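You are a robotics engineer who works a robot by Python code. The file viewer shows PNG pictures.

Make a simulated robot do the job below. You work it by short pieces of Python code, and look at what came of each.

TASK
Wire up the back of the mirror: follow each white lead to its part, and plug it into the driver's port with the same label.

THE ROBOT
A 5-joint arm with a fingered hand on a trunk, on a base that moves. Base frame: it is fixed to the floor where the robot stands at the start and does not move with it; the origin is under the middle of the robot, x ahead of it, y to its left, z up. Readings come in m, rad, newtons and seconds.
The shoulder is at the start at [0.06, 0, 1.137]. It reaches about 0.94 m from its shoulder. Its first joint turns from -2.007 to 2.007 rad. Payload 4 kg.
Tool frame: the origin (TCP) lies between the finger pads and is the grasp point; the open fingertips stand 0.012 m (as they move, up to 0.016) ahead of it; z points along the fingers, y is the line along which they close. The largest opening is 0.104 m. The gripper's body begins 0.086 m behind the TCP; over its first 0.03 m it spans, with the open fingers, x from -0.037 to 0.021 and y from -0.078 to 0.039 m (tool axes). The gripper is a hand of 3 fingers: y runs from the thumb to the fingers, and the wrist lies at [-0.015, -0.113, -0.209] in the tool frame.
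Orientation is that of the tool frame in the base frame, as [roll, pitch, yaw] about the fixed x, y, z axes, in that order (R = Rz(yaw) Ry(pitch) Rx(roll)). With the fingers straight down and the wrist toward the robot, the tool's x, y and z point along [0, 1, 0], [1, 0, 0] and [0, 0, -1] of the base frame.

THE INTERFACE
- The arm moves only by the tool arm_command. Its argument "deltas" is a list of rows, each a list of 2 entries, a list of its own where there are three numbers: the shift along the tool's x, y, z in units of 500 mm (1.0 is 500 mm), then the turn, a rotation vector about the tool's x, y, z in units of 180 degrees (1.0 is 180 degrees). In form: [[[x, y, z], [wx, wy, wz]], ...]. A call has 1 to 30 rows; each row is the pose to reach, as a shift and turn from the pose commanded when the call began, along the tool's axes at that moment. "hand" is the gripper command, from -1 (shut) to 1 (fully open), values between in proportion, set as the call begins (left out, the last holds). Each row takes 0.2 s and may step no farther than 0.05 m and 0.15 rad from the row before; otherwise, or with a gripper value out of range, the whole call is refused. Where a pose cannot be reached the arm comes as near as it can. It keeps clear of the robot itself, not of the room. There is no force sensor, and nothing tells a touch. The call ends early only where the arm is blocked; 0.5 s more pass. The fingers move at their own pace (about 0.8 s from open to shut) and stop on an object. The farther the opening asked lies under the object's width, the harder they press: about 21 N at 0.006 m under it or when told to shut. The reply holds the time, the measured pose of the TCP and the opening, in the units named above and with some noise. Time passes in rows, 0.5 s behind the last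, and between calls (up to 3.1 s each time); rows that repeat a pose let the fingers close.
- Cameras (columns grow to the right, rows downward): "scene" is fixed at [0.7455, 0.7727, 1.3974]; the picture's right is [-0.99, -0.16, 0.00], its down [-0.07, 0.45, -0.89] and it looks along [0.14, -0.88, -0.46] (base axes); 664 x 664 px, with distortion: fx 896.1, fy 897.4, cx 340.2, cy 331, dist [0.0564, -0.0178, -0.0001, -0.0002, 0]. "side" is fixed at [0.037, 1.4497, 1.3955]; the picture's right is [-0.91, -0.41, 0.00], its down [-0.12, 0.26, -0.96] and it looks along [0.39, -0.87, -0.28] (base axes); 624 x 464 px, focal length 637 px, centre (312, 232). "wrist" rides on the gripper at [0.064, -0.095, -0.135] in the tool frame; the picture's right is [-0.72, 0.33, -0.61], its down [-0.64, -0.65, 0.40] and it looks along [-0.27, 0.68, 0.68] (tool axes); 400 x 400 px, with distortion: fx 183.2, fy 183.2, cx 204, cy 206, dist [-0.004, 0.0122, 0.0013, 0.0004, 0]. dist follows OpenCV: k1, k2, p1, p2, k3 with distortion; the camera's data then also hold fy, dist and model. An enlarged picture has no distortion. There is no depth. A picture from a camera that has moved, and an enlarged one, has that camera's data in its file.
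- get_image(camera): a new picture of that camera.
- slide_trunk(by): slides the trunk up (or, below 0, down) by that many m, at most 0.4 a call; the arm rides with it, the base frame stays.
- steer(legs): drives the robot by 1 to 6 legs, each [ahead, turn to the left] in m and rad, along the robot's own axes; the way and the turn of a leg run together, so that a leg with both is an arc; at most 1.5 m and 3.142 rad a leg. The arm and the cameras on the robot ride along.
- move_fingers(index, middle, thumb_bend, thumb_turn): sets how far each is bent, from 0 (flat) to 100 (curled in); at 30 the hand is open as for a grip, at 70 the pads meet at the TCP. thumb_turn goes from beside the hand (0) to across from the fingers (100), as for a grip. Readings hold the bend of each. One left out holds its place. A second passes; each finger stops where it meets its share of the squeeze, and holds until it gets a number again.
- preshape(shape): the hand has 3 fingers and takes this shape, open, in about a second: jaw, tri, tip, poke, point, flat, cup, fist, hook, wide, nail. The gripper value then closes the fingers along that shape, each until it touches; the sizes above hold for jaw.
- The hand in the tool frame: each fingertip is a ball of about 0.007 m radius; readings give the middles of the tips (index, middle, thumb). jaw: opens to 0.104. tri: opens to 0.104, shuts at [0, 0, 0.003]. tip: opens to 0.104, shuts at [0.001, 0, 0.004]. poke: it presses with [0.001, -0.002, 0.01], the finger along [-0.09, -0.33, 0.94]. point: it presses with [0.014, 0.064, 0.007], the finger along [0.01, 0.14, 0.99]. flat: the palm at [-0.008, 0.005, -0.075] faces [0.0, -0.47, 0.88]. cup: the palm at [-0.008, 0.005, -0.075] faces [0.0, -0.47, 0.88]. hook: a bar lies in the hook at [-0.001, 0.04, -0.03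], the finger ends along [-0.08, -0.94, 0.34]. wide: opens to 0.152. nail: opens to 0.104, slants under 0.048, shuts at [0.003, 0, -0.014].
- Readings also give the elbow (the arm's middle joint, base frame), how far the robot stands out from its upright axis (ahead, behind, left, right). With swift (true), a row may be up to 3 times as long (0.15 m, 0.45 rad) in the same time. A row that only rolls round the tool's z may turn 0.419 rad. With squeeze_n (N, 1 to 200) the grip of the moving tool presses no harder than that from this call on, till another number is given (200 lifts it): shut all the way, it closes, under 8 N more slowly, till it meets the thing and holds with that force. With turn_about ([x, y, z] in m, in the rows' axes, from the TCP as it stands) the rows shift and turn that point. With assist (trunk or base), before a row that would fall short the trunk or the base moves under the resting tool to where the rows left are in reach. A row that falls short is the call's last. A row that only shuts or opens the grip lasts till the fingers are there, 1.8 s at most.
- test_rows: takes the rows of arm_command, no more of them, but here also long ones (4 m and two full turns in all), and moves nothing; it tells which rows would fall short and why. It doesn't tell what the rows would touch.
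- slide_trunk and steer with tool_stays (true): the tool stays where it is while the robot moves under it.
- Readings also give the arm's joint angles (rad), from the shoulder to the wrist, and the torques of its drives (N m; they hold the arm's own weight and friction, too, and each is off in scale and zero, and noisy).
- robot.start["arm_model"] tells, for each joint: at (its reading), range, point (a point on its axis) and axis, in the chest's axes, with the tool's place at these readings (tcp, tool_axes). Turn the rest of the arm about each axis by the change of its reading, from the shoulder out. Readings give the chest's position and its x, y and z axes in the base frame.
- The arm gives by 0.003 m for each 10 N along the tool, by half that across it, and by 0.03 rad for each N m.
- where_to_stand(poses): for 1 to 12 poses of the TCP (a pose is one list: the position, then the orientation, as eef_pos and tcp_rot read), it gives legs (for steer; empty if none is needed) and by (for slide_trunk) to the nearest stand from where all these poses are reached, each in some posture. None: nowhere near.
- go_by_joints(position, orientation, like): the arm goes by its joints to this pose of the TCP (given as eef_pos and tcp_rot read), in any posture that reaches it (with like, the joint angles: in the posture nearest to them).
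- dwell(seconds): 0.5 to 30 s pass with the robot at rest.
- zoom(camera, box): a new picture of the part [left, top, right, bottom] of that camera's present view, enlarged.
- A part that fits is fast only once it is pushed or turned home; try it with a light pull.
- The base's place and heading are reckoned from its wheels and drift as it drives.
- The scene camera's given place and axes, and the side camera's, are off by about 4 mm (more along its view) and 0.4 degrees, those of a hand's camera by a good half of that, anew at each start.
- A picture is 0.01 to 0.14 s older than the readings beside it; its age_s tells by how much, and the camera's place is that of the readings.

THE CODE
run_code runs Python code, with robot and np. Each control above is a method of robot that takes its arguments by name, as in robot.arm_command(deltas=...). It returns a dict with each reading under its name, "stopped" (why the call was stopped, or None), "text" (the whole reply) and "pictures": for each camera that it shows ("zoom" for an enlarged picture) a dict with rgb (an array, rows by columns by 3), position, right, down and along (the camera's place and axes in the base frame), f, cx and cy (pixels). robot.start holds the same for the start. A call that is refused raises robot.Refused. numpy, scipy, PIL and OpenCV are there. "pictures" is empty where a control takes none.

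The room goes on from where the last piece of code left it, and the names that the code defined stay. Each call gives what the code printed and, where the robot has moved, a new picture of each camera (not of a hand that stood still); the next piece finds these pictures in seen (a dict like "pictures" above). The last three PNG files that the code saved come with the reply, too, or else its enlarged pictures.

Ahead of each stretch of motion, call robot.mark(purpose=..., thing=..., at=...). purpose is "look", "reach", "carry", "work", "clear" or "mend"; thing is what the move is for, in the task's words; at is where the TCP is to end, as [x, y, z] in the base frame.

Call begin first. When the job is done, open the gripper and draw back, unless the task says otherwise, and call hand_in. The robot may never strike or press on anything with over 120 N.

Request:
begin()

```text
The code runs in /workdir/runs/start0.
clock: 0.0
eef_pos: [0.309, -0.1363, 0.6089]
tcp_rot: [2.645, -0.048, 0.985]
grip_width: 0.1033
shape: jaw
bend: [30.0, 30.0, 30.0, 97.0]
fingertips: [[0.0056, 0.0569, 0.0032], [-0.0111, 0.0581, 0.004], [0.0001, -0.0589, 0.0019]]
joint angles: [0.564, 1.848, 0.0, 2.108, 0.0, -1.96, 0.052]
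joint torques: [0.49, -11.43, -0.05, 3.31, 0.06, -0.99, -0.01]
elbow: [0.3265, -0.1688, 1.0094]
trunk travel left (down, up): [-0.65, 0.34]
robot x, y, heading: [0.0043, 0.003, -0.0]
stands out: [0.412, 0.286, 0.326, 0.326]
chest position: [0.0003, -0.0001, 1.1366]
chest axes: [[1.0, 0.0, 0.0], [0.0, 1.0, 0.0], [0.0, 0.0, 1.0]]
at 0 s; pictures: scene, wrist, side
```

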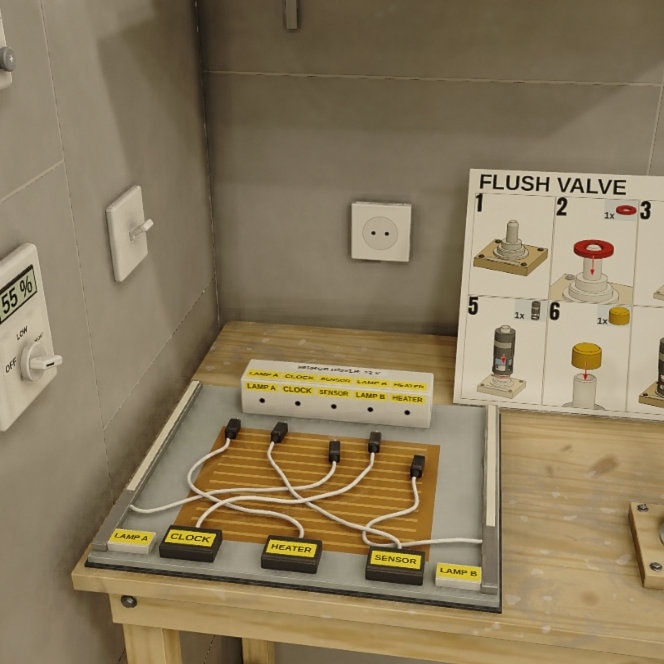

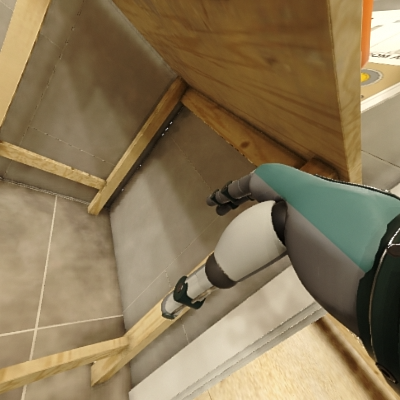

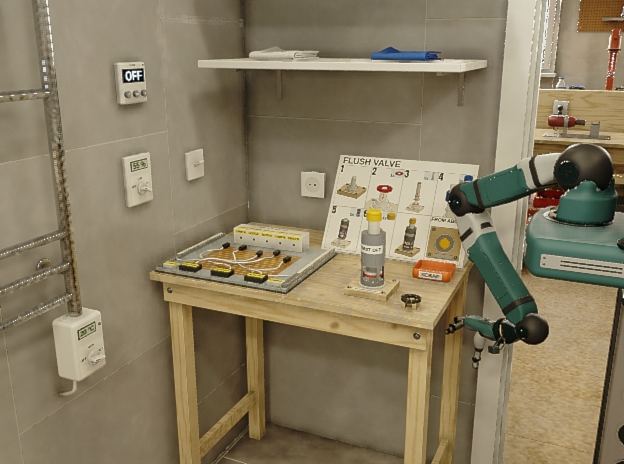

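```python
import json
from PIL import Image
print({k:v for k,v in robot.start.items() if k not in ('pictures','text')})
for k,p in robot.start['pictures'].items():
    print(k,{a:b for a,b in p.items() if a!='rgb'})
z=robot.zoom(camera='scene',box=[80,340,520,630])
p=z['pictures']['zoom']; print(p['rgb'].shape,{a:b for a,b in p.items() if a!='rgb'})
Image.fromarray(p['rgb']).save('z1.png')
z=robot.zoom(camera='side',box=[140,200,350,310])
p=z['pictures']['zoom']; print(p['rgb'].shape,{a:b for a,b in p.items() if a!='rgb'})
Image.fromarray(p['rgb']).save('z2.png')
```

```text
{'stopped': None, 'clock': 0.0, 'eef_pos': [0.309, -0.1363, 0.6089], 'tcp_rot': [2.645, -0.048, 0.985], 'grip_width': 0.1033, 'shape': 'jaw', 'bend': [30.0, 30.0, 30.0, 97.0], 'fingertips': [[0.0056, 0.0569, 0.0032], [-0.0111, 0.0581, 0.004], [0.0001, -0.0589, 0.0019]], 'joint angles': [0.564, 1.848, 0.0, 2.108, 0.0, -1.96, 0.052], 'joint torques': [0.49, -11.43, -0.05, 3.31, 0.06, -0.99, -0.01], 'elbow': [0.3265, -0.1688, 1.0094], 'trunk travel left (down, up)': [-0.65, 0.34], 'robot x, y, heading': [0.0043, 0.003, -0.0], 'stands out': [0.412, 0.286, 0.326, 0.326], 'chest position': [0.0003, -0.0001, 1.1366], 'chest axes': [[1.0, 0.0, 0.0], [0.0, 1.0, 0.0], [0.0, 0.0, 1.0]], 'arm_model': {'at': [0.56374, 1.84813, 0.0, 2.10906, 0.0, -1.95966, 0.05306], 'range': [[-1.95477, 1.95477], [-0.31416, 2.70526], [0.0, 0.0], [0.03491, 2.56563], [0.0, 0.0], [-2.00713, 2.00713], [-3.00197, 3.00197]], 'point': [[0.06, 0.0, -0.0999], [0.06, 0.0, 0.0001], [0.1427, -0.0523, -0.0278], [0.3272, -0.169, -0.1288], [0.2791, -0.1385, -0.2338], [0.1307, -0.0447, -0.3991], [0.1845, -0.0787, -0.428]], 'axis': [[0.0, 0.0, -1.0], [0.5344, 0.8453, 0.0], [0.0, 0.0, 0.0], [0.5344, 0.8453, 0.0], [0.0, 0.0, 0.0], [0.5344, 0.8453,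 0.0], [0.7695, -0.4865, -0.4137]], 'slides': [False, False, False, False, False, False, False], 'tcp': [0.3088, -0.1373, -0.5278], 'tool_axes': [[0.5522, 0.8323, 0.0483], [0.7194, -0.5049, 0.4771], [0.4215, -0.2287, -0.8775]]}}
scene {'position': array([0.7455, 0.7727, 1.3974]), 'right': array([-0.9878, -0.156 ,  0.    ]), 'down': array([-0.0714,  0.4523, -0.889 ]), 'along': array([ 0.1387, -0.8781, -0.4579]), 'f': 896.1, 'cx': 340.2, 'cy': 331.0, 'fy': 897.4, 'dist': array([ 0.0564, -0.0178, -0.0001, -0.0002,  0.    ]), 'model': 'radial', 'age_s': 0.103}
wrist {'position': array([ 0.2202, -0.0044,  0.6857]), 'right': array([-0.4207, -0.6226,  0.6598]), 'down': array([-0.6535, -0.2964, -0.6965]), 'along': array([ 0.6292, -0.7242, -0.2821]), 'f': 183.2, 'cx': 204.0, 'cy': 206.0, 'fy': 183.2, 'dist': array([-0.004 ,  0.0122,  0.0013,  0.0004,  0.    ]), 'model': 'radial', 'age_s': 0.101}
side {'position': array([0.037 , 1.4497, 1.3955]), 'right': array([-0.9114, -0.4115,  0.    ]), 'down': array([-0.1166,  0.2582, -0.959 ]), 'along': array([ 0.3946, -0.8741, -0.2833]), 'f': 637.4, 'cx': 312.0, 'cy': 232.0, 'age_s': 0.097}
(664, 664, 3) {'position': array([0.7455, 0.7727, 1.3974]), 'right': array([-0.9878, -0.156 ,  0.    ]), 'down': array([-0.0714,  0.4523, -0.889 ]), 'along': array([ 0.1387, -0.8781, -0.4579]), 'f': 1357.4, 'cx': 392.2, 'cy': 150.1, 'age_s': 0.103}
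(464, 624, 3) {'position': array([0.037 , 1.4497, 1.3955]), 'right': array([-0.9114, -0.4115,  0.    ]), 'down': array([-0.1166,  0.2582, -0.959 ]), 'along': array([ 0.3946, -0.8741, -0.2833]), 'f': 1894.0, 'cx': 511.1, 'cy': 163.7, 'age_s': 0.097}
at 0 s; pictures: z1.png, z2.png
```

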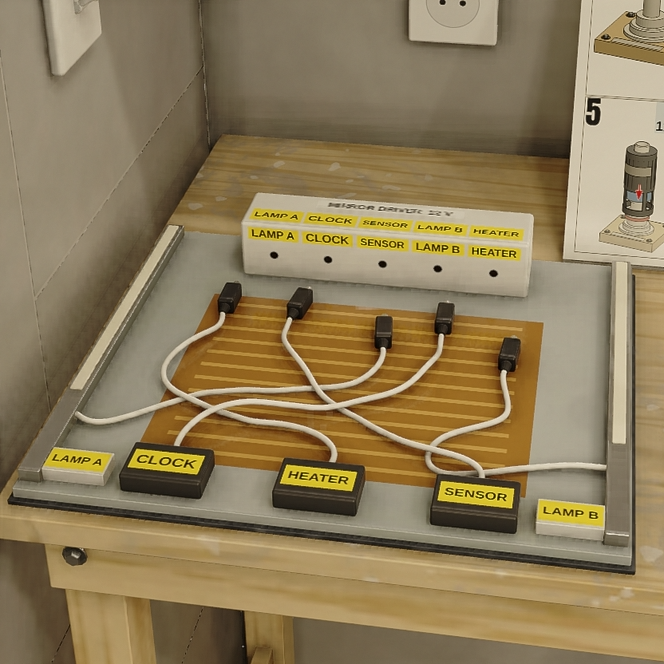

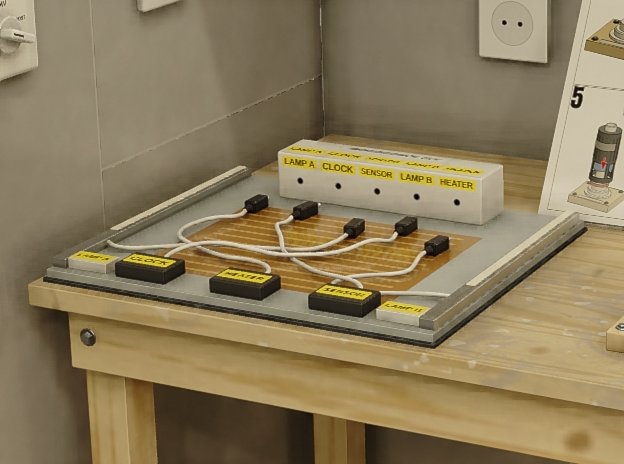

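```python
Z={}
def zoom(cam,box,name):
    z=robot.zoom(camera=cam,box=box)
    p=z['pictures']['zoom']; Z[name]=p
    Image.fromarray(p['rgb']).save(name+'.png')
    print(name,p['rgb'].shape,p['f'],p['cx'],p['cy'])
    return p
zoom('scene',[170,410,330,570],'a')
zoom('scene',[330,420,490,580],'b')
zoom('scene',[215,340,445,500],'c')
```

```text
a (664, 664, 3) 3726.9 706.0 -326.2
b (664, 664, 3) 3725.0 42.3 -367.2
c (664, 664, 3) 2589.5 361.3 75.6
at 0 s; pictures: a.png, b.png, c.png
```

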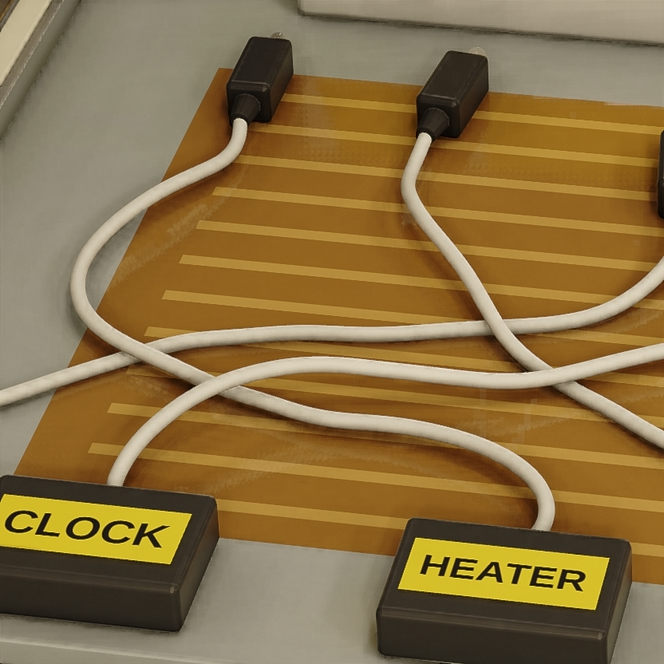

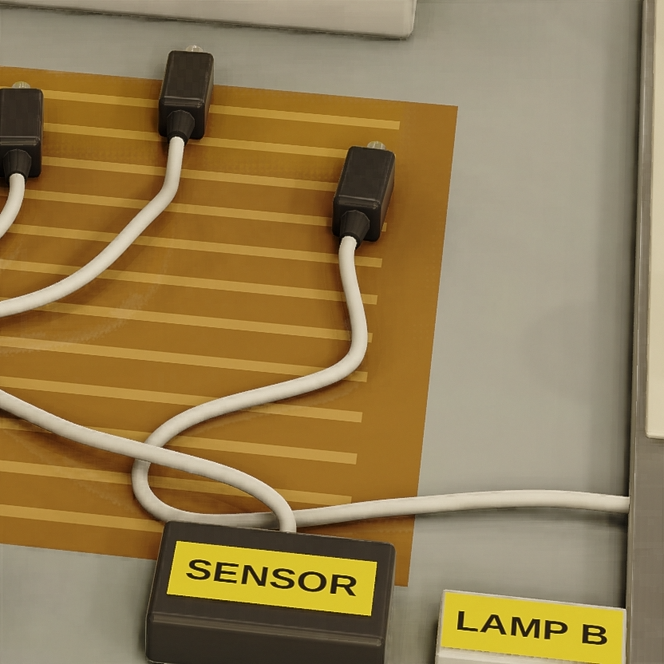

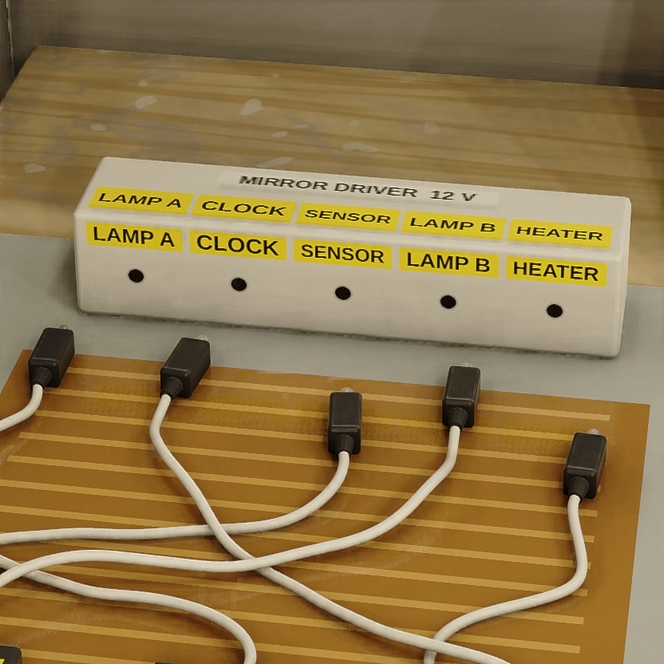

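```python
zoom('scene',[215,350,326,461],'s1')
zoom('scene',[325,370,440,485],'s2')
zoom('side',[210,212,314,290],'d1')
```

```text
s1 (664, 664, 3) 5365.6 748.8 -112.9
s2 (664, 664, 3) 5179.0 87.5 -224.2
d1 (464, 624, 3) 3791.8 609.4 119.0
at 0 s; pictures: s1.png, s2.png, d1.png
```

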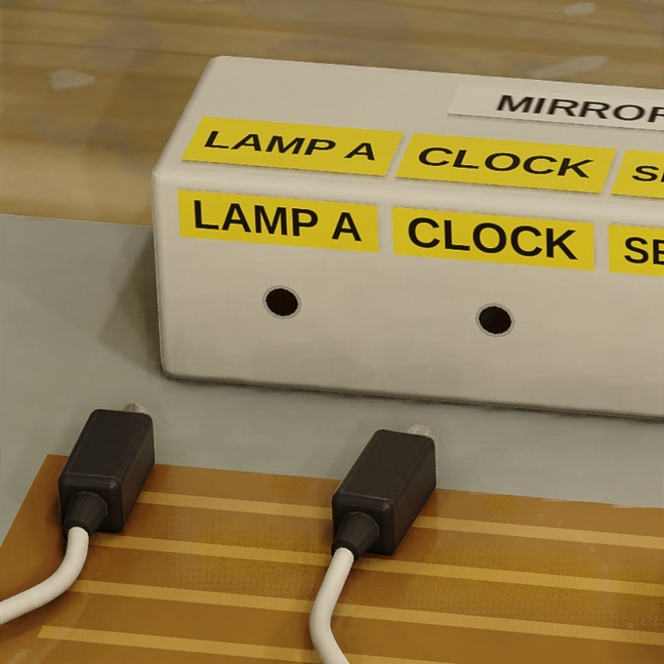

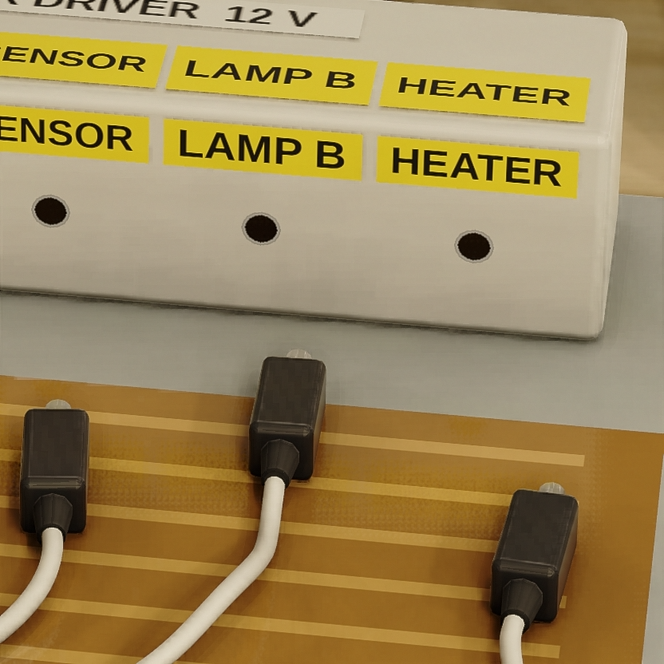

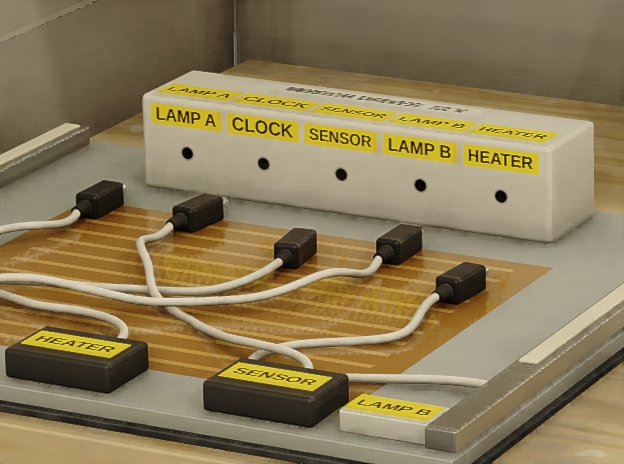

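```python
import cv2
from scipy.spatial.transform import Rotation as Rot
np.set_printoptions(precision=4,suppress=True,linewidth=150)
def ray(p,uv):
    u,v=uv
    if 'dist' in p and p.get('dist') is not None:
        K=np.array([[p['f'],0,p['cx']],[0,p.get('fy',p['f']),p['cy']],[0,0,1.]])
        x,y=cv2.undistortPoints(np.array([[[u,v]]],float),K,np.array(p['dist'],float))[0,0]
    else:
        x=(u-p['cx'])/p['f'];y=(v-p['cy'])/p['f']
    d=np.array(p['along'])+x*np.array(p['right'])+y*np.array(p['down'])
    return np.array(p['position'],float),d/np.linalg.norm(d)
def proj(p,X):
    X=np.atleast_2d(X)-np.array(p['position'])
    c=np.stack([X@np.array(p['right']),X@np.array(p['down']),X@np.array(p['along'])],1)
    if 'dist' in p and p.get('dist') is not None:
        K=np.array([[p['f'],0,p['cx']],[0,p.get('fy',p['f']),p['cy']],[0,0,1.]])
        return cv2.projectPoints(c,np.zeros(3),np.zeros(3),K,np.array(p['dist'],float))[0][:,0]
    return np.stack([p['cx']+p['f']*c[:,0]/c[:,2],p['cy']+p['f']*c[:,1]/c[:,2]],1)
def tri(*obs):
    A=np.zeros((3,3));b=np.zeros(3);rs=[ray(p,uv) for p,uv in obs]
    for o,d in rs:
        M=np.eye(3)-np.outer(d,d);A+=M;b+=M@o
    X=np.linalg.solve(A,b)
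    return X,max(np.linalg.norm(np.cross(X-o,d)) for o,d in rs)
def onz(p,uv,z):
    o,d=ray(p,uv);return o+d*(z-o[2])/d[2]
def blob(p,uv,r=25,thr=70):
    g=p['rgb'].astype(float).mean(2);u,v=int(uv[0]),int(uv[1])
    s=g[v-r:v+r+1,u-r:u+r+1];m=s<thr
    yy,xx=np.nonzero(m);return np.array([u-r+xx.mean(),v-r+yy.mean()]),m.sum()
ps=[('s1',(281,301)),('s1',(494,319)),('s2',(50,211)),('s2',(261,228)),('s2',(474,246))]
pd=[(187,153),(263,163),(341,174),(420,185),(501,196)]
ports0=[]
for (n,a),b in zip(ps,pd):
    a,na=blob(Z[n],a);b,nb=blob(Z['d1'],b,12)
    X,e=tri((Z[n],a),(Z['d1'],b));ports0.append(X);print(a,b,X,e,na)
S=robot.start['pictures']
print('plug cord roots')
for n,a,b in [('s1',(79,530),(76,213)),('s1',(345,551),(169,228)),('s2',(52,531),(277,263)),('s2',(275,480),(378,260)),('s2',(514,619),(436,297))]:
    print(tri((Z[n],a),(Z['d1'],b)))
print('heating pad corner',tri((Z['s1'],(48,455)),(Z['d1'],(120,206))),tri((Z['b'],(457,106)),(Z['d1'],(552,267))))
print('table front-left corner',tri((S['scene'],(73,574)),(S['side'],(150,273))))
print('mirror front right',tri((S['scene'],(501,611)),(S['side'],(286,293))))
print('wall socket',tri((S['scene'],(380,233)),(S['side'],(312,185))))
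print('switch',tri((S['scene'],(136,187)),(S['side'],(202,150))))
print('hygro',tri((S['scene'],(33,243)),(S['side'],(149,153))))
```

```text
[281.4481 301.8571] [186.9412 152.8529] [ 0.9762 -0.1111  0.8405] 0.004177598165240314 665
[494.5846 319.6899] [263.0971 163.301 ] [ 0.9334 -0.1122  0.84  ] 0.004288156307751983 674
[ 50.1669 210.624 ] [340.9524 174.0762] [ 0.8906 -0.1136  0.8393] 0.004406021950091313 641
[260.7097 228.2396] [419.945  184.8991] [ 0.8475 -0.1145  0.8389] 0.004494253504730719 651
[473.5719 246.0953] [500.5133 196.0531] [ 0.8044 -0.1155  0.8384] 0.0045755942894989896 661
plug cord roots
(array([ 1.0015, -0.0477,  0.8251]), np.float64(0.003311002970249196))
(array([ 0.951 , -0.0513,  0.8231]), np.float64(0.0031135383717709442))
(array([ 0.876 , -0.0237,  0.8239]), np.float64(0.0032932404931449496))
(array([ 0.8366, -0.0498,  0.8224]), np.float64(0.0037868647337120716))
(array([ 0.7873, -0.0126,  0.8226]), np.float64(0.0039764983752965805))
heating pad corner (array([ 1.0229, -0.1132,  0.8027]), np.float64(0.009379397714469143)) (array([ 0.7634, -0.0862,  0.8172]), np.float64(0.004537799341565976))
table front-left corner (array([1.0934, 0.1678, 0.8066]), np.float64(0.002350920384524551))
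mirror front right (array([0.6954, 0.1526, 0.8078]), np.float64(0.0037848264905436567))
wall socket (array([ 0.8715, -0.3928,  0.9522]), np.float64(0.0050185794698356))
switch (array([ 1.1129, -0.1326,  1.089 ]), np.float64(0.004496801080464152))
hygro (array([1.105 , 0.1207, 1.1209]), np.float64(0.002409909761005244))
at 0 s; pictures: none, as the robot has not moved
```

```python
zoom('side',[320,140,624,464],'e1')
zoom('scene',[440,400,664,664],'e2')
zoom('wrist',[0,0,400,400],'e3')
for n,uv in [('front right',(433,323)),('back right',(474,258)),('front left',(150,273))]:
    print(n,onz(S['side'],uv,0.805))
print('valve base',onz(S['side'],(372,286),0.82),onz(S['side'],(345,288),0.82),onz(S['side'],(387,295),0.82))
```

```text
e1 (464, 624, 3) 912.8 177.2 131.8
e2 (664, 664, 3) 2274.8 -197.1 -173.8
e3 (400, 400, 3) 185.4 203.9 206.4
front right [0.325  0.1634 0.805 ]
back right [ 0.3267 -0.3234  0.805 ]
front left [1.0961 0.161  0.805 ]
valve base [0.5089 0.0432 0.82  ] [0.5649 0.0832 0.82  ] [0.4569 0.0843 0.82  ]
at 0 s; pictures: e1.png, e2.png, e3.png
```

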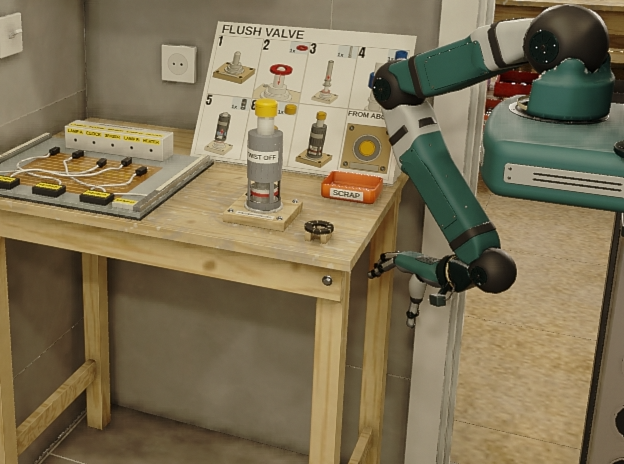

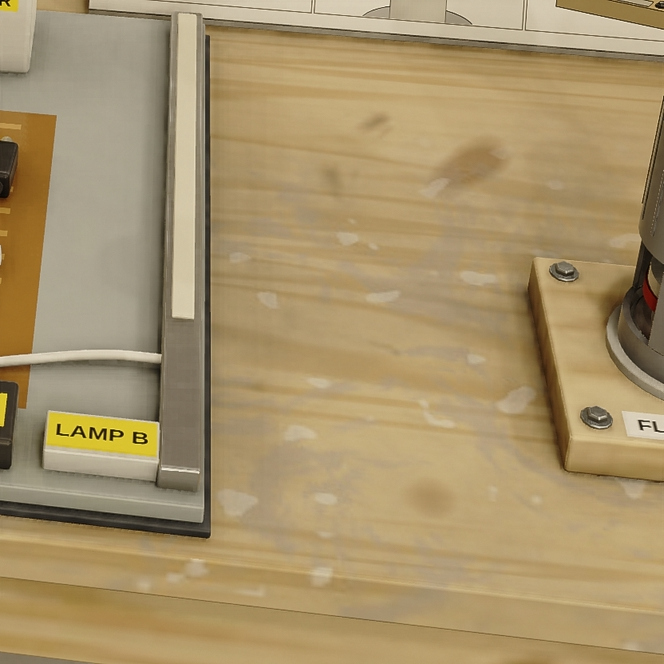

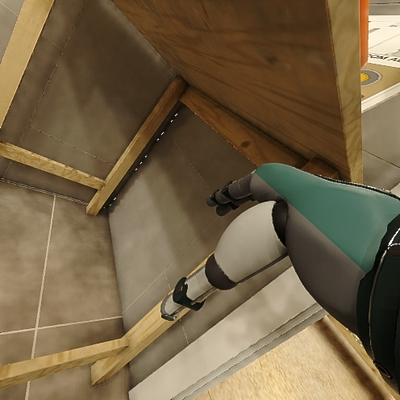

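```python
tops={1:('s1',[(59,477),(118,482),(153,413),(93,409)]),2:('s1',[(333,494),(392,503),(435,436),(378,429)]),
3:('s2',[(21,478),(85,481),(88,410),(25,408)]),4:('s2',[(249,425),(314,431),(326,361),(264,356)]),5:('s2',[(492,565),(558,572),(578,497),(514,490)])}
for k,(n,c) in tops.items():
    P=np.array([onz(Z[n],u,0.8345) for u in c]);d=(P[2]+P[3]-P[0]-P[1])/2
    print(k,P.mean(0),'len',np.linalg.norm(d).round(4),'w',np.linalg.norm(P[1]-P[0]).round(4),'yaw from -y',np.degrees(np.arctan2(d[0],-d[1])).round(1))
print([onz(Z[n],a,0.843) for n,a in ps])
AM=robot.start['arm_model']
q0=np.array(AM['at']);PT=np.array(AM['point']);AX=np.array(AM['axis']);T0=np.array(AM['tcp']);R0=np.array(AM['tool_axes']).T
U,_,Vt=np.linalg.svd(R0);R0=U@Vt
def fk(q,allp=False):
    R=np.eye(3);t=np.zeros(3);pts=[]
    for i in range(7):
        pts.append(R@PT[i]+t)
        if np.linalg.norm(AX[i])<.5: continue
        Ri=Rot.from_rotvec(AX[i]/np.linalg.norm(AX[i])*(q[i]-q0[i])).as_matrix()
        t=t+R@(PT[i]-Ri@PT[i]);R=R@Ri
    if allp: return R@T0+t,R@R0,np.array(pts)
    return R@T0+t,R@R0
print('roll axis in tool',R0.T@AX[6],'wrist in tool',R0.T@(PT[5]-T0))
print('links',np.linalg.norm(PT[3]-PT[1]),np.linalg.norm(PT[5]-PT[3]))
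print(fk(np.zeros(7),True))
def Rtool(t,yaw=0,roll=0):
    # fingers close across the plug; plug axis = -y turned by yaw (toward +x); t = lean of the fingers toward the plug's nose
    R=np.array([[0,np.cos(t),-np.sin(t)],[1,0,0],[0,-np.sin(t),-np.cos(t)]]).T
    return Rot.from_euler('z',yaw).as_matrix()@Rot.from_euler('y',roll).as_matrix()@R
def eul(R): return Rot.from_matrix(R).as_euler('xyz')
for t in (0,15,30):
    for P in ([1.0,-0.065,0.825],[0.79,-0.03,0.825]):
        r=robot.where_to_stand(poses=[list(P)+list(eul(Rtool(np.radians(t))))]);print(t,P,r['text'])
```

```text
1 [ 1.0008 -0.0583  0.8345] len 0.0241 w 0.0114 yaw from -y -0.7
2 [ 0.9468 -0.0597  0.8345] len 0.0236 w 0.0117 yaw from -y -8.2
3 [ 0.8789 -0.0322  0.8345] len 0.0234 w 0.0121 yaw from -y 7.7
4 [ 0.8372 -0.0562  0.8345] len 0.024 w 0.0125 yaw from -y 0.8
5 [ 0.7865 -0.0185  0.8345] len 0.0243 w 0.0121 yaw from -y -4.6
[array([ 0.9764, -0.1009,  0.843 ]), array([ 0.9338, -0.1009,  0.843 ]), array([ 0.8911, -0.1006,  0.843 ]), array([ 0.8484, -0.1009,  0.843 ]), array([ 0.8057, -0.1009,  0.843 ])]
roll axis in tool [-0.      0.6018  0.7986] wrist in tool [-0.0151 -0.1135 -0.2092]
links 0.3414264928209292 0.35654569132160324
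(array([0.0952, 0.015 , 0.9294]), array([[ 0.    , -0.7988,  0.6016],
       [ 1.    , -0.    , -0.    ],
       [ 0.    ,  0.6016,  0.7988]]), array([[ 0.06  ,  0.    , -0.0999],
       [ 0.06  ,  0.    ,  0.0001],
       [ 0.06  , -0.    ,  0.1018],
       [ 0.0974, -0.0001,  0.3395],
       [ 0.06  ,  0.    ,  0.4529],
       [ 0.06  , -0.    ,  0.694 ],
       [ 0.0599,  0.    ,  0.7639]]))
0 [1.0, -0.065, 0.825] legs: None
by: None
0 [0.79, -0.03, 0.825] legs: [[0.0, -1.571], [0.075, 0.0], [0.0, 1.833]]
by: -0.1
15 [1.0, -0.065, 0.825] legs: None
by: None
15 [0.79, -0.03, 0.825] legs: None
by: None
30 [1.0, -0.065, 0.825] legs: None
by: None
30 [0.79, -0.03, 0.825] legs: [[0.0, 1.19], [0.4039, 0.0], [0.0, -1.19]]
by: -0.1
at 0 s; pictures: scene, wrist, side
```

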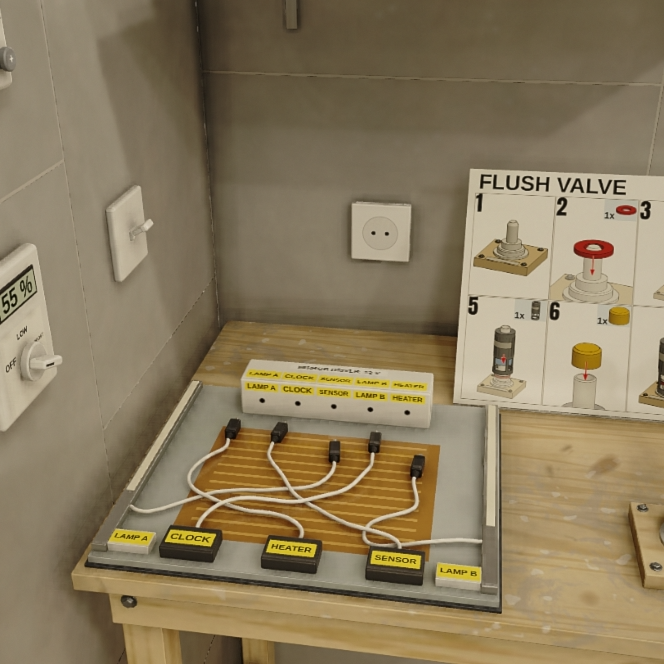

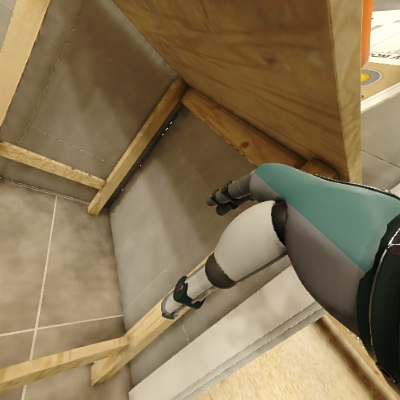

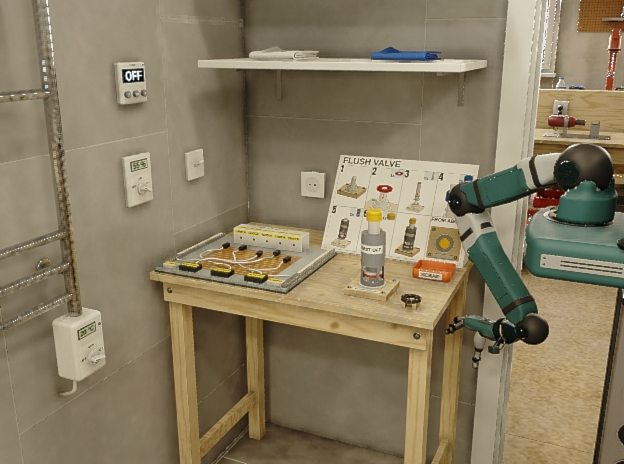

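```python
from scipy.optimize import least_squares
RNG=np.array(AM['range']);JI=[0,1,3,5,6]
def Rz(a): return Rot.from_euler('z',a).as_matrix()
def fkw(q,ch,allp=False):
    # ch=(x,y,z,heading) of the chest
    o=fk(q,True);Rc=Rz(ch[3]);c=np.array(ch[:3])
    return (Rc@o[0]+c,Rc@o[1],o[2]@Rc.T+c) if allp else (Rc@o[0]+c,Rc@o[1])
def full(v):
    q=np.zeros(7);q[JI]=v;return q
def solve(res,qi):
    s=least_squares(lambda v:res(full(v)),np.clip(np.array(qi)[JI],RNG[JI,0]+1e-3,RNG[JI,1]-1e-3),bounds=(RNG[JI,0],RNG[JI,1]),xtol=1e-12,ftol=1e-12)
    return full(s.x),np.linalg.norm(s.fun)
QI=np.array([0,1.2,0,1.0,0,0.2,0])
def ik_grasp(P,yaw,ch,qi=QI,pt=np.zeros(3),roll=0):
    yd=Rz(yaw)@np.array([np.cos(roll),0,-np.sin(roll)])
    def res(q):
        p,R=fkw(q,ch);return np.r_[(p+R@pt-P)*5,R[:,1]-yd]
    return solve(res,qi)
def ik_axis(P,at,aw,ch,qi=QI,pt=np.zeros(3)):
    def res(q):
        p,R=fkw(q,ch);return np.r_[(p+R@pt-P)*5,R@at-aw]
    return solve(res,qi)
PL={1:([1.0008,-0.0583],-0.7),2:([0.9468,-0.0597],-8.2),3:([0.8789,-0.0322],7.7),4:([0.8372,-0.0562],0.8),5:([0.7865,-0.0185],-4.6)}
PX={1:0.8057,2:0.8911,3:0.9764,4:0.9338,5:0.8484}
def study(ch,show=True,dy={}):
    poses=[]
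    for k,(xy,yw) in PL.items():
        q,e=ik_grasp(np.r_[xy,0.829],np.radians(yw+dy.get(k,0)),ch);p,R,pts=fkw(q,ch,True)
        a=Rz(np.radians(yw))@np.array([0,-1,0]);at=R.T@a
        q2,e2=ik_axis(np.array([PX[k],-0.09,0.843]),at,np.array([0,-1,0]),ch,q);p2,R2,pts2=fkw(q2,ch,True)
        poses+= [list(p)+list(eul(R)),list(p2)+list(eul(R2))]
        if show: print(k,'t %.1f'%np.degrees(np.arcsin(at[2])),'e %.4f'%e,q[JI].round(2),'| roll %.1f'%np.degrees(np.arcsin(-R2[2,1])),'e %.4f'%e2,q2[JI].round(2))
    return poses
def stand_of(r,start=(0,0,0)):
    x,y,h=start
    for a,t in r['legs']:
        x+=a*np.cos(h+t/2);y+=a*np.sin(h+t/2);h+=t
    return np.array([x,y,np.degrees(h)])
for ch in [(0.225,0.375,1.137,-np.pi/6),(0.225,0.45,1.137,-np.pi/4),(0.3,0.45,1.137,-np.pi/4),(0.3,0.45,1.137,-np.pi/2),(0.3,0.525,1.137,-np.pi/4)]:
    print(ch);ps_=study(ch)
    r=robot.where_to_stand(poses=[ps_[i] for i in (0,2,6,8,1,3)]);print(r['text'].replace('\n',' '), stand_of(r) if r['legs'] is not None else None)
```

```text
(0.225, 0.375, 1.137, -0.5235987755982988)
1 t 24.3 e 0.0221 [-0.03  1.62  0.22  0.54 -0.63] | roll 13.7 e 0.0000 [ 0.14  1.02  1.32  0.25 -0.86]
2 t 18.3 e 0.0000 [ 0.01  1.31  0.82  0.3  -0.5 ] | roll 16.1 e 0.0000 [ 0.08  1.35  0.63  0.7  -0.75]
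3 t 36.6 e 0.0000 [ 0.01  1.06  1.46 -0.25 -0.89] | roll -20.0 e 0.0000 [ 0.02  1.32  1.01 -0.35 -0.66]
4 t 32.1 e 0.0000 [ 0.08  1.01  1.53 -0.22 -0.81] | roll -5.4 e 0.0000 [ 0.05  1.22  1.06 -0.04 -0.74]
5 t 25.7 e 0.0000 [ 0.08  0.9   1.75 -0.28 -0.68] | roll 9.4 e 0.0000 [ 0.11  1.09  1.21  0.21 -0.81]
legs: None by: None None
(0.225, 0.45, 1.137, -0.7853981633974483)
1 t 33.3 e 0.1397 [-0.23  1.65  0.22  0.37 -0.78] | roll 12.4 e 0.0000 [-0.07  1.11  1.18  0.18 -1.02]
2 t 22.1 e 0.0191 [-0.19  1.62  0.22  0.56 -0.58] | roll 11.7 e 0.0443 [-0.13  1.57  0.22  0.77 -0.81]
3 t 42.4 e 0.0000 [-0.19  1.15  1.29 -0.24 -0.99] | roll -23.8 e 0.0000 [-0.19  1.51  0.68 -0.31 -0.7 ]
4 t 36.9 e 0.0000 [-0.13  1.11  1.34 -0.19 -0.89] | roll -6.2 e 0.0000 [-0.16  1.37  0.77  0.03 -0.81]
5 t 30.1 e 0.0000 [-0.12  0.98  1.59 -0.24 -0.77] | roll 8.7 e 0.0000 [-0.1   1.21  0.97  0.27 -0.9 ]
legs: None by: None None
(0.3, 0.45, 1.137, -0.7853981633974483)
1 t 30.1 e 0.0000 [-0.19  1.36  0.76  0.21 -0.77] | roll 15.3 e 0.0000 [ 0.    0.99  1.4   0.14 -1.03]
2 t 24.5 e 0.0000 [-0.14  1.21  1.04  0.13 -0.65] | roll 15.6 e 0.0000 [-0.07  1.21  0.93  0.47 -0.91]
3 t 49.0 e 0.0000 [-0.13  1.04  1.62 -0.54 -1.09] | roll -32.7 e 0.0000 [-0.13  1.36  1.17 -0.83 -0.69]
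4 t 43.0 e 0.0000 [-0.06  1.    1.65 -0.46 -1.  ] | roll -8.1 e 0.0000 [-0.11  1.17  1.27 -0.35 -0.89]
5 t 35.5 e 0.0000 [-0.05  0.89  1.85 -0.47 -0.87] | roll 8.4 e 0.0000 [-0.04  1.03  1.39 -0.03 -1.  ]
legs: None by: None None
(0.3, 0.45, 1.137, -1.5707963267948966)
1 t 27.7 e 0.0132 [-1.02  1.63  0.22  0.51 -0.71] | roll 14.3 e 0.0000 [-0.84  1.04  1.29  0.22 -0.95]
2 t 21.7 e 0.0000 [-0.97  1.32  0.81  0.28 -0.58] | roll 15.7 e 0.0000 [-0.91  1.35  0.64  0.65 -0.83]
3 t 42.9 e 0.0000 [-0.97  1.07  1.48 -0.36 -1.  ] | roll -24.2 e 0.0000 [-0.97  1.36  1.01 -0.5  -0.71]
4 t 37.6 e 0.0000 [-0.9   1.03  1.53 -0.3  -0.91] | roll -6.6 e 0.0000 [-0.94  1.23  1.08 -0.15 -0.82]
5 t 30.7 e 0.0000 [-0.89  0.92  1.75 -0.34 -0.78] | roll 8.7 e 0.0000 [-0.88  1.09  1.22  0.13 -0.91]
legs: None by: None None
(0.3, 0.525, 1.137, -0.7853981633974483)
1 t 37.4 e 0.0309 [-0.12  1.65  0.22  0.37 -0.89] | roll 15.7 e 0.0000 [ 0.07  1.11  1.19  0.15 -1.17]
2 t 29.0 e 0.0000 [-0.07  1.4   0.68  0.26 -0.75] | roll 15.5 e 0.0000 [-0.01  1.46  0.43  0.66 -1.01]
3 t 61.2 e 0.0000 [-0.06  1.18  1.45 -0.66 -1.25] | roll -35.9 e 0.0566 [-0.06  1.6   0.75 -0.82 -0.79]
4 t 51.9 e 0.0000 [ 0.01  1.12  1.47 -0.5  -1.13] | roll -10.8 e 0.0000 [-0.04  1.32  1.03 -0.4  -0.98]
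5 t 42.8 e 0.0000 [ 0.03  0.99  1.69 -0.48 -0.99] | roll 8.2 e 0.0000 [ 0.03  1.16  1.18 -0.04 -1.12]
legs: None by: None None
at 0 s; pictures: scene, wrist, side
```

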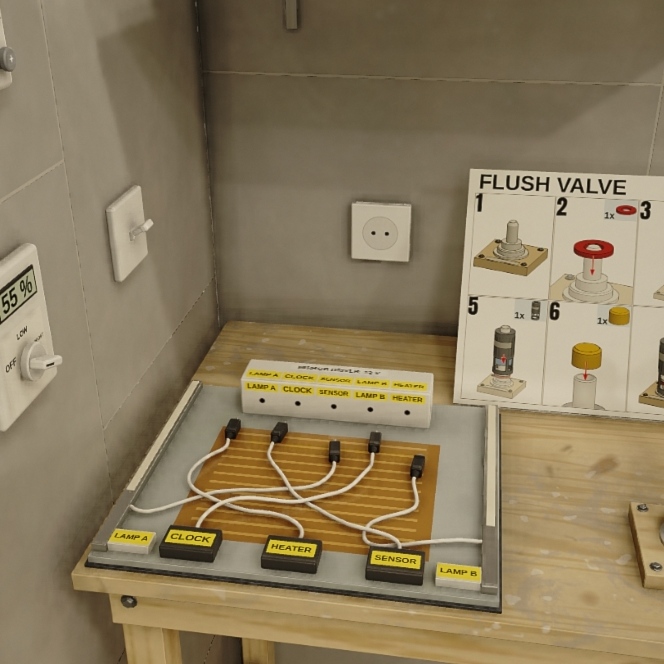

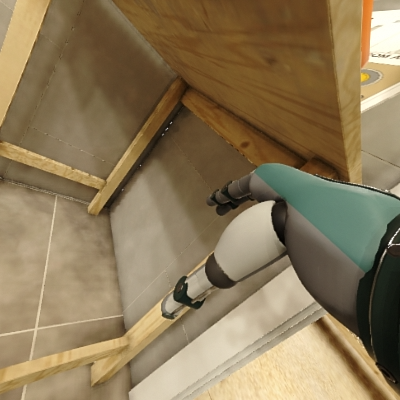

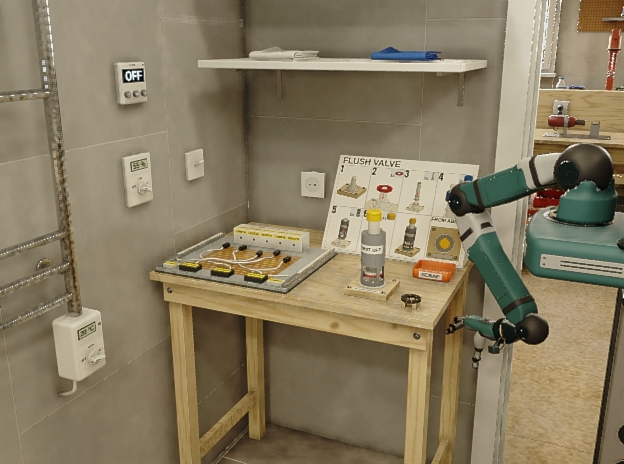

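```python
import time
def probe(x,y,h,z=1.137):
    ch=(x,y,z,np.radians(h));poses=[]
    for q in ([-0.5,0.7,0,1.2,0,0.2,0],[0.5,0.7,0,1.2,0,0.2,0]):
        p,R=fkw(np.array(q),ch);poses.append(list(p)+list(eul(R)))
    t=time.time();r=robot.where_to_stand(poses=poses)
    print((x,y,h),'->',stand_of(r) if r['legs'] is not None else None,r['by'],round(time.time()-t,1))
for s in [(0.15,0,0),(0.3,0,0),(-0.15,0.3,0),(0.15,0.375,0),(0.225,0.375,0),(0.3,0.45,0),(0.3,0.525,0),(0,0.6,0),(0.15,0.45,-45),(0.225,0.45,-45),(0.3,0.45,-45),(0.3,0.45,-90)]:
    probe(*s)
```

```text
(0.15, 0, 0) -> None None 1.1
(0.3, 0, 0) -> None None 1.1
(-0.15, 0.3, 0) -> None None 1.0
(0.15, 0.375, 0) -> [0.1501 0.375  0.    ] 0.1 0.8
(0.225, 0.375, 0) -> None None 0.9
(0.3, 0.45, 0) -> None None 0.9
(0.3, 0.525, 0) -> None None 0.8
(0, 0.6, 0) -> None None 1.0
(0.15, 0.45, -45) -> [ 0.1501  0.375  29.9657] 0.1 0.9
(0.225, 0.45, -45) -> None None 1.3
(0.3, 0.45, -45) -> None None 1.4
(0.3, 0.45, -90) -> [  0.2999   0.45   -89.9544] 0.1 1.0
at 0 s; pictures: scene, wrist, side
```

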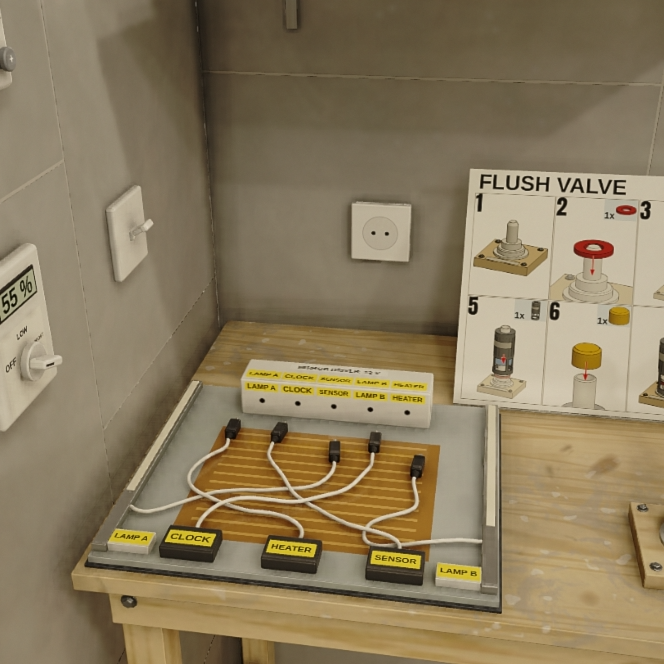

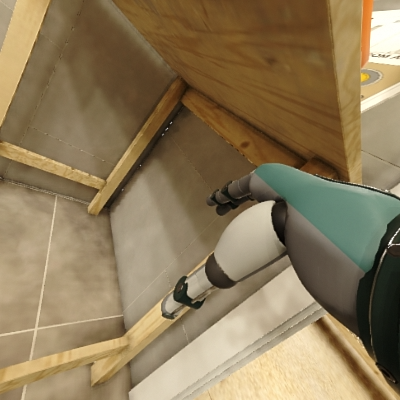

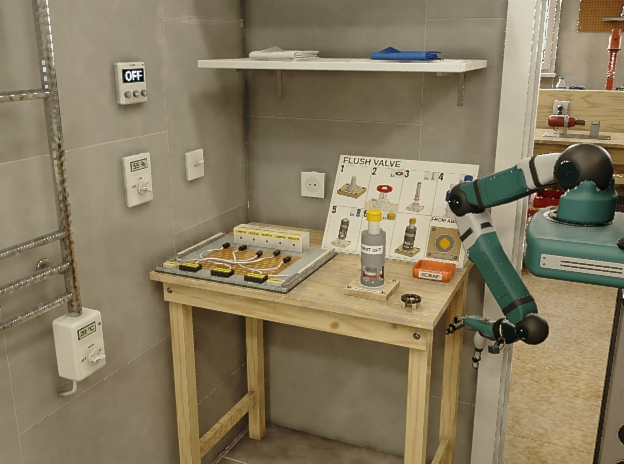

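```python
from scipy.interpolate import PchipInterpolator, CubicSpline
def dbox(P,lo,hi):
    P=np.atleast_2d(P);return np.linalg.norm(np.maximum(np.maximum(np.array(lo)-P,P-np.array(hi)),0),axis=1)
OBS={'top':([0.32,-0.33,0.72],[1.1,0.168,0.808]),'leg':([0.34,0.09,0],[0.395,0.15,0.8]),'leg2':([0.34,-0.31,0],[0.395,-0.25,0.8]),
'valve':([0.47,0.0,0.8],[0.55,0.085,1.03]),'board':([0.33,-0.34,0.8],[0.76,-0.18,1.1]),'tray':([0.33,-0.2,0.8],[0.46,0.12,0.85]),'wall':([0.2,-0.6,0],[1.2,-0.38,2]),'wallx':([1.1,-0.5,0],[1.3,2,2])}
def body(q,ch):
    p,R,pts=fkw(q,ch,True);B=[]
    for a,b,r in ((pts[1],pts[3],0.055),(pts[3],pts[5],0.05)):
        for s in np.linspace(0.0,1,8): B.append((a+(b-a)*s,r))
    for loc,r in (([0,0.06,0.003],0.016),([0,-0.06,0.003],0.012),([0,0.045,-0.04],0.025),([0,-0.06,-0.05],0.016),([-0.008,0.0,-0.09],0.04),([-0.008,-0.045,-0.11],0.04),([-0.012,-0.07,-0.15],0.04),([0.064,-0.095,-0.135],0.025)):
        B.append((p+R@np.array(loc),r))
    return B
def clear(q,ch):
    B=body(q,ch);P=np.array([b[0] for b in B]);r=np.array([b[1] for b in B]);o={}
    for n,(lo,hi) in OBS.items(): o[n]=(dbox(P,lo,hi)-r).min()
    Pc=(P-np.array(ch[:3]))@Rz(ch[3])
    o['chest']=(dbox(Pc[8:],[-0.2,-0.15,-0.28],[0.14,0.15,-0.13])-r[8:]).min()
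    return o
CH0=(0.0003,-0.0001,1.1366,0.0)
W=np.array([[0.564,1.848,2.108,-1.96,0.052],[0.45,1.62,2.2,-1.0,0.0],[-0.25,1.2,2.3,-0.35,-0.15],[-0.9,0.8,2.15,-0.05,-0.4],[-0.98,0.35,1.85,0.1,-0.62]])
sp=PchipInterpolator(np.arange(len(W)),W)
for s in np.arange(0,4.01,0.25):
    q=full(sp(s));o=clear(q,CH0);p,R=fkw(q,CH0);print(s,p.round(3),{k:round(v,3) for k,v in o.items() if v<0.08})
```

```text
0.0 [ 0.309 -0.138  0.609] {'top': np.float64(0.022), 'leg2': np.float64(0.065), 'board': np.float64(-0.044), 'tray': np.float64(0.046), 'chest': np.float64(0.013)}
0.25 [ 0.286 -0.121  0.572] {'top': np.float64(0.045), 'board': np.float64(-0.044), 'tray': np.float64(0.046), 'chest': np.float64(0.014)}
0.5 [ 0.265 -0.101  0.551] {'top': np.float64(0.06), 'board': np.float64(-0.041), 'tray': np.float64(0.046), 'chest': np.float64(0.02)}
0.75 [ 0.246 -0.083  0.544] {'top': np.float64(0.057), 'board': np.float64(-0.033), 'tray': np.float64(0.042), 'chest': np.float64(0.023)}
1.0 [ 0.233 -0.067  0.549] {'top': np.float64(0.051), 'board': np.float64(-0.022), 'tray': np.float64(0.04), 'chest': np.float64(0.03)}
1.25 [ 0.229 -0.046  0.564] {'top': np.float64(0.039), 'board': np.float64(0.011), 'tray': np.float64(0.028), 'chest': np.float64(0.043)}
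1.5 [ 0.234 -0.015  0.589] {'top': np.float64(0.025), 'valve': np.float64(0.078), 'board': np.float64(0.079), 'tray': np.float64(0.015), 'chest': np.float64(0.061)}
1.75 [0.241 0.021 0.618] {'top': np.float64(-0.001), 'leg': np.float64(0.042), 'valve': np.float64(0.075), 'tray': np.float64(0.005)}
2.0 [0.253 0.059 0.645] {'top': np.float64(-0.026), 'leg': np.float64(-0.003), 'tray': np.float64(-0.003)}
2.25 [0.27  0.107 0.669] {'top': np.float64(-0.037), 'leg': np.float64(-0.017), 'tray': np.float64(-0.013), 'chest': np.float64(0.072)}
2.5 [0.283 0.172 0.694] {'top': np.float64(-0.013), 'leg': np.float64(0.014), 'tray': np.float64(0.031)}
2.75 [0.29  0.245 0.726] {'top': np.float64(0.048), 'leg': np.float64(0.075)}
3.0 [0.304 0.308 0.768] {}
3.25 [0.331 0.361 0.821] {}
3.5 [0.357 0.415 0.89 ] {}
3.75 [0.383 0.464 0.975] {}
4.0 [0.407 0.503 1.08 ] {}
at 0 s; pictures: none, as the robot has not moved
```

```python
from scipy.optimize import minimize
OBS['board']=([0.33,-0.34,0.8],[0.76,-0.25,1.1])
def mk(x):
    Wn=np.vstack([W[0],x.reshape(-1,5),W[-1]]);return CubicSpline(np.linspace(0,1,len(Wn)),Wn,bc_type='natural')
ss=np.linspace(0,1,25)
def cost(x):
    s=mk(x);Q=s(ss);c=2*np.sum(np.diff(Q,axis=0)**2)
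    for u,v in zip(ss,Q):
        o=clear(full(v),CH0);m=min(0.055,0.02+u*0.25)
        c+=sum(3000*max(0,(m if k!='chest' else min(m,0.013+u*0.12,0.04))-d)**2 for k,d in o.items())
        c+=50*np.sum(np.maximum(0,v-RNG[JI,1]+0.04)**2+np.maximum(0,RNG[JI,0]+0.04-v)**2)
    return c
x0=np.array([[0.4,1.55,2.35,-0.8,0],[-0.3,1.1,2.45,-0.2,-0.2],[-0.9,0.7,2.25,0.05,-0.4]]).ravel()
t=time.time();r=minimize(cost,x0,method='L-BFGS-B',options=dict(maxiter=30));print(time.time()-t,r.fun);sp=mk(r.x)
for s in np.linspace(0,1,17):
    q=full(sp(s));o=clear(q,CH0);p,R=fkw(q,CH0);print(round(s,2),q[JI].round(2),p.round(3),{k:float(round(v,3)) for k,v in o.items() if v<0.07})
```

```text
13.82671570777893 3.455891157689551
0.0 [ 0.56  1.85  2.11 -1.96  0.05] [ 0.309 -0.138  0.609] {'top': 0.022, 'leg2': 0.065, 'board': 0.026, 'tray': 0.046, 'chest': 0.013}
0.06 [ 0.5   1.7   2.18 -1.47 -0.03] [ 0.284 -0.107  0.569] {'top': 0.036, 'board': 0.035, 'tray': 0.045, 'chest': 0.019}
0.12 [ 0.44  1.56  2.26 -1.01 -0.08] [ 0.236 -0.07   0.569] {'top': 0.048, 'board': 0.05, 'tray': 0.045, 'chest': 0.025}
0.19 [ 0.38  1.43  2.33 -0.62 -0.09] [ 0.187 -0.038  0.602] {'top': 0.056, 'tray': 0.047, 'chest': 0.027}
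0.25 [ 0.32  1.31  2.4  -0.35 -0.03] [ 0.152 -0.016  0.648] {'top': 0.06, 'tray': 0.053, 'chest': 0.039}
0.31 [ 0.25  1.21  2.47 -0.2   0.11] [ 0.138 -0.001  0.686] {'top': 0.067, 'tray': 0.054, 'chest': 0.039}
0.38 [ 0.17  1.13  2.51 -0.15  0.29] [0.139 0.011 0.708] {'tray': 0.061, 'chest': 0.038}
0.44 [ 0.03  1.08  2.53 -0.13  0.44] [0.149 0.026 0.718] {'top': 0.065, 'tray': 0.064, 'chest': 0.038}
0.5 [-0.17  1.05  2.52 -0.09  0.5 ] [0.156 0.047 0.72 ] {'top': 0.054, 'tray': 0.056, 'chest': 0.045}
0.56 [-0.45  1.05  2.45  0.    0.43] [0.153 0.076 0.717] {'top': 0.053, 'tray': 0.053, 'chest': 0.044}
0.62 [-0.76  1.05  2.35  0.14  0.27] [0.143 0.112 0.716] {'top': 0.067, 'chest': 0.039}
0.69 [-1.04  1.04  2.24  0.26  0.05] [0.133 0.159 0.717] {'chest': 0.049}
0.75 [-1.24  0.99  2.14  0.35 -0.15] [0.128 0.226 0.728] {}
0.81 [-1.3   0.88  2.05  0.36 -0.32] [0.143 0.315 0.758] {}
0.88 [-1.26  0.73  1.97  0.31 -0.44] [0.195 0.41  0.821] {}
0.94 [-1.14  0.55  1.91  0.21 -0.54] [0.29  0.483 0.929] {}
1.0 [-0.98  0.35  1.85  0.1  -0.62] [0.407 0.503 1.08 ] {}
at 0 s; pictures: none, as the robot has not moved
```

```python
def Rof(r): return Rot.from_euler('xyz',r['tcp_rot']).as_matrix()
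def chof(r):
    a=np.array(r['chest axes']);return (*r['chest position'],np.arctan2(a[0,1],a[0,0]))
ST={'p':np.array(robot.start['eef_pos']),'R':Rof(robot.start),'r':robot.start}
ST['p'],ST['R']=fkw(q0,CH0)
def rows_of(poses):
    return [[list(ST['R'].T@(p-ST['p'])/0.5),list(Rot.from_matrix(ST['R'].T@R).as_rotvec()/np.pi)] for p,R in poses]
def resample(f,dp=0.04,da=0.12,n=400,ease=True):
    # f(s)->(p,R); rows at nearly even steps, gentle at both ends
    s=np.linspace(0,1,n);P=[f(u) for u in s]
    d=[max(np.linalg.norm(b[0]-a[0])/dp,np.linalg.norm(Rot.from_matrix(a[1].T@b[1]).as_rotvec())/da) for a,b in zip(P,P[1:])]
    L=np.r_[0,np.cumsum(d)];N=max(1,int(np.ceil(L[-1])))
    w=np.ones(N+(1 if ease and N>2 else 0))
    if ease and N>2: w[0]=w[-1]=0.5
    u=np.interp(np.cumsum(w)/w.sum()*L[-1],L,s)
    return [f(x) for x in u]
def show(r):
    print('t',r['clock'],'stopped',r['stopped'],'p',r['eef_pos'],'rot',r['tcp_rot'],'w',r['grip_width'],'q',r['joint angles'])
def send(poses,**kw):
    r=robot.arm_command(deltas=rows_of(poses),**kw);ST['p'],ST['R']=poses[-1];ST['r']=r;show(r)
    print('  off',(np.array(r['eef_pos'])-ST['p'])*1000,'mm',np.degrees(Rot.from_matrix(Rof(r)@ST['R'].T).as_rotvec()),'deg')
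    return r
poses=resample(lambda s:fkw(full(sp(s*0.81)),CH0),0.045,0.135)
print(len(poses));tr=robot.test_rows(deltas=rows_of(poses));print(tr['text'])
```

```text
30
every row is in reach
fingertips at the last pose, as now bent (base frame): [[0.132, 0.349, 0.713], [0.148, 0.35, 0.711], [0.145, 0.268, 0.797]]
at 0 s; pictures: scene, wrist, side
```

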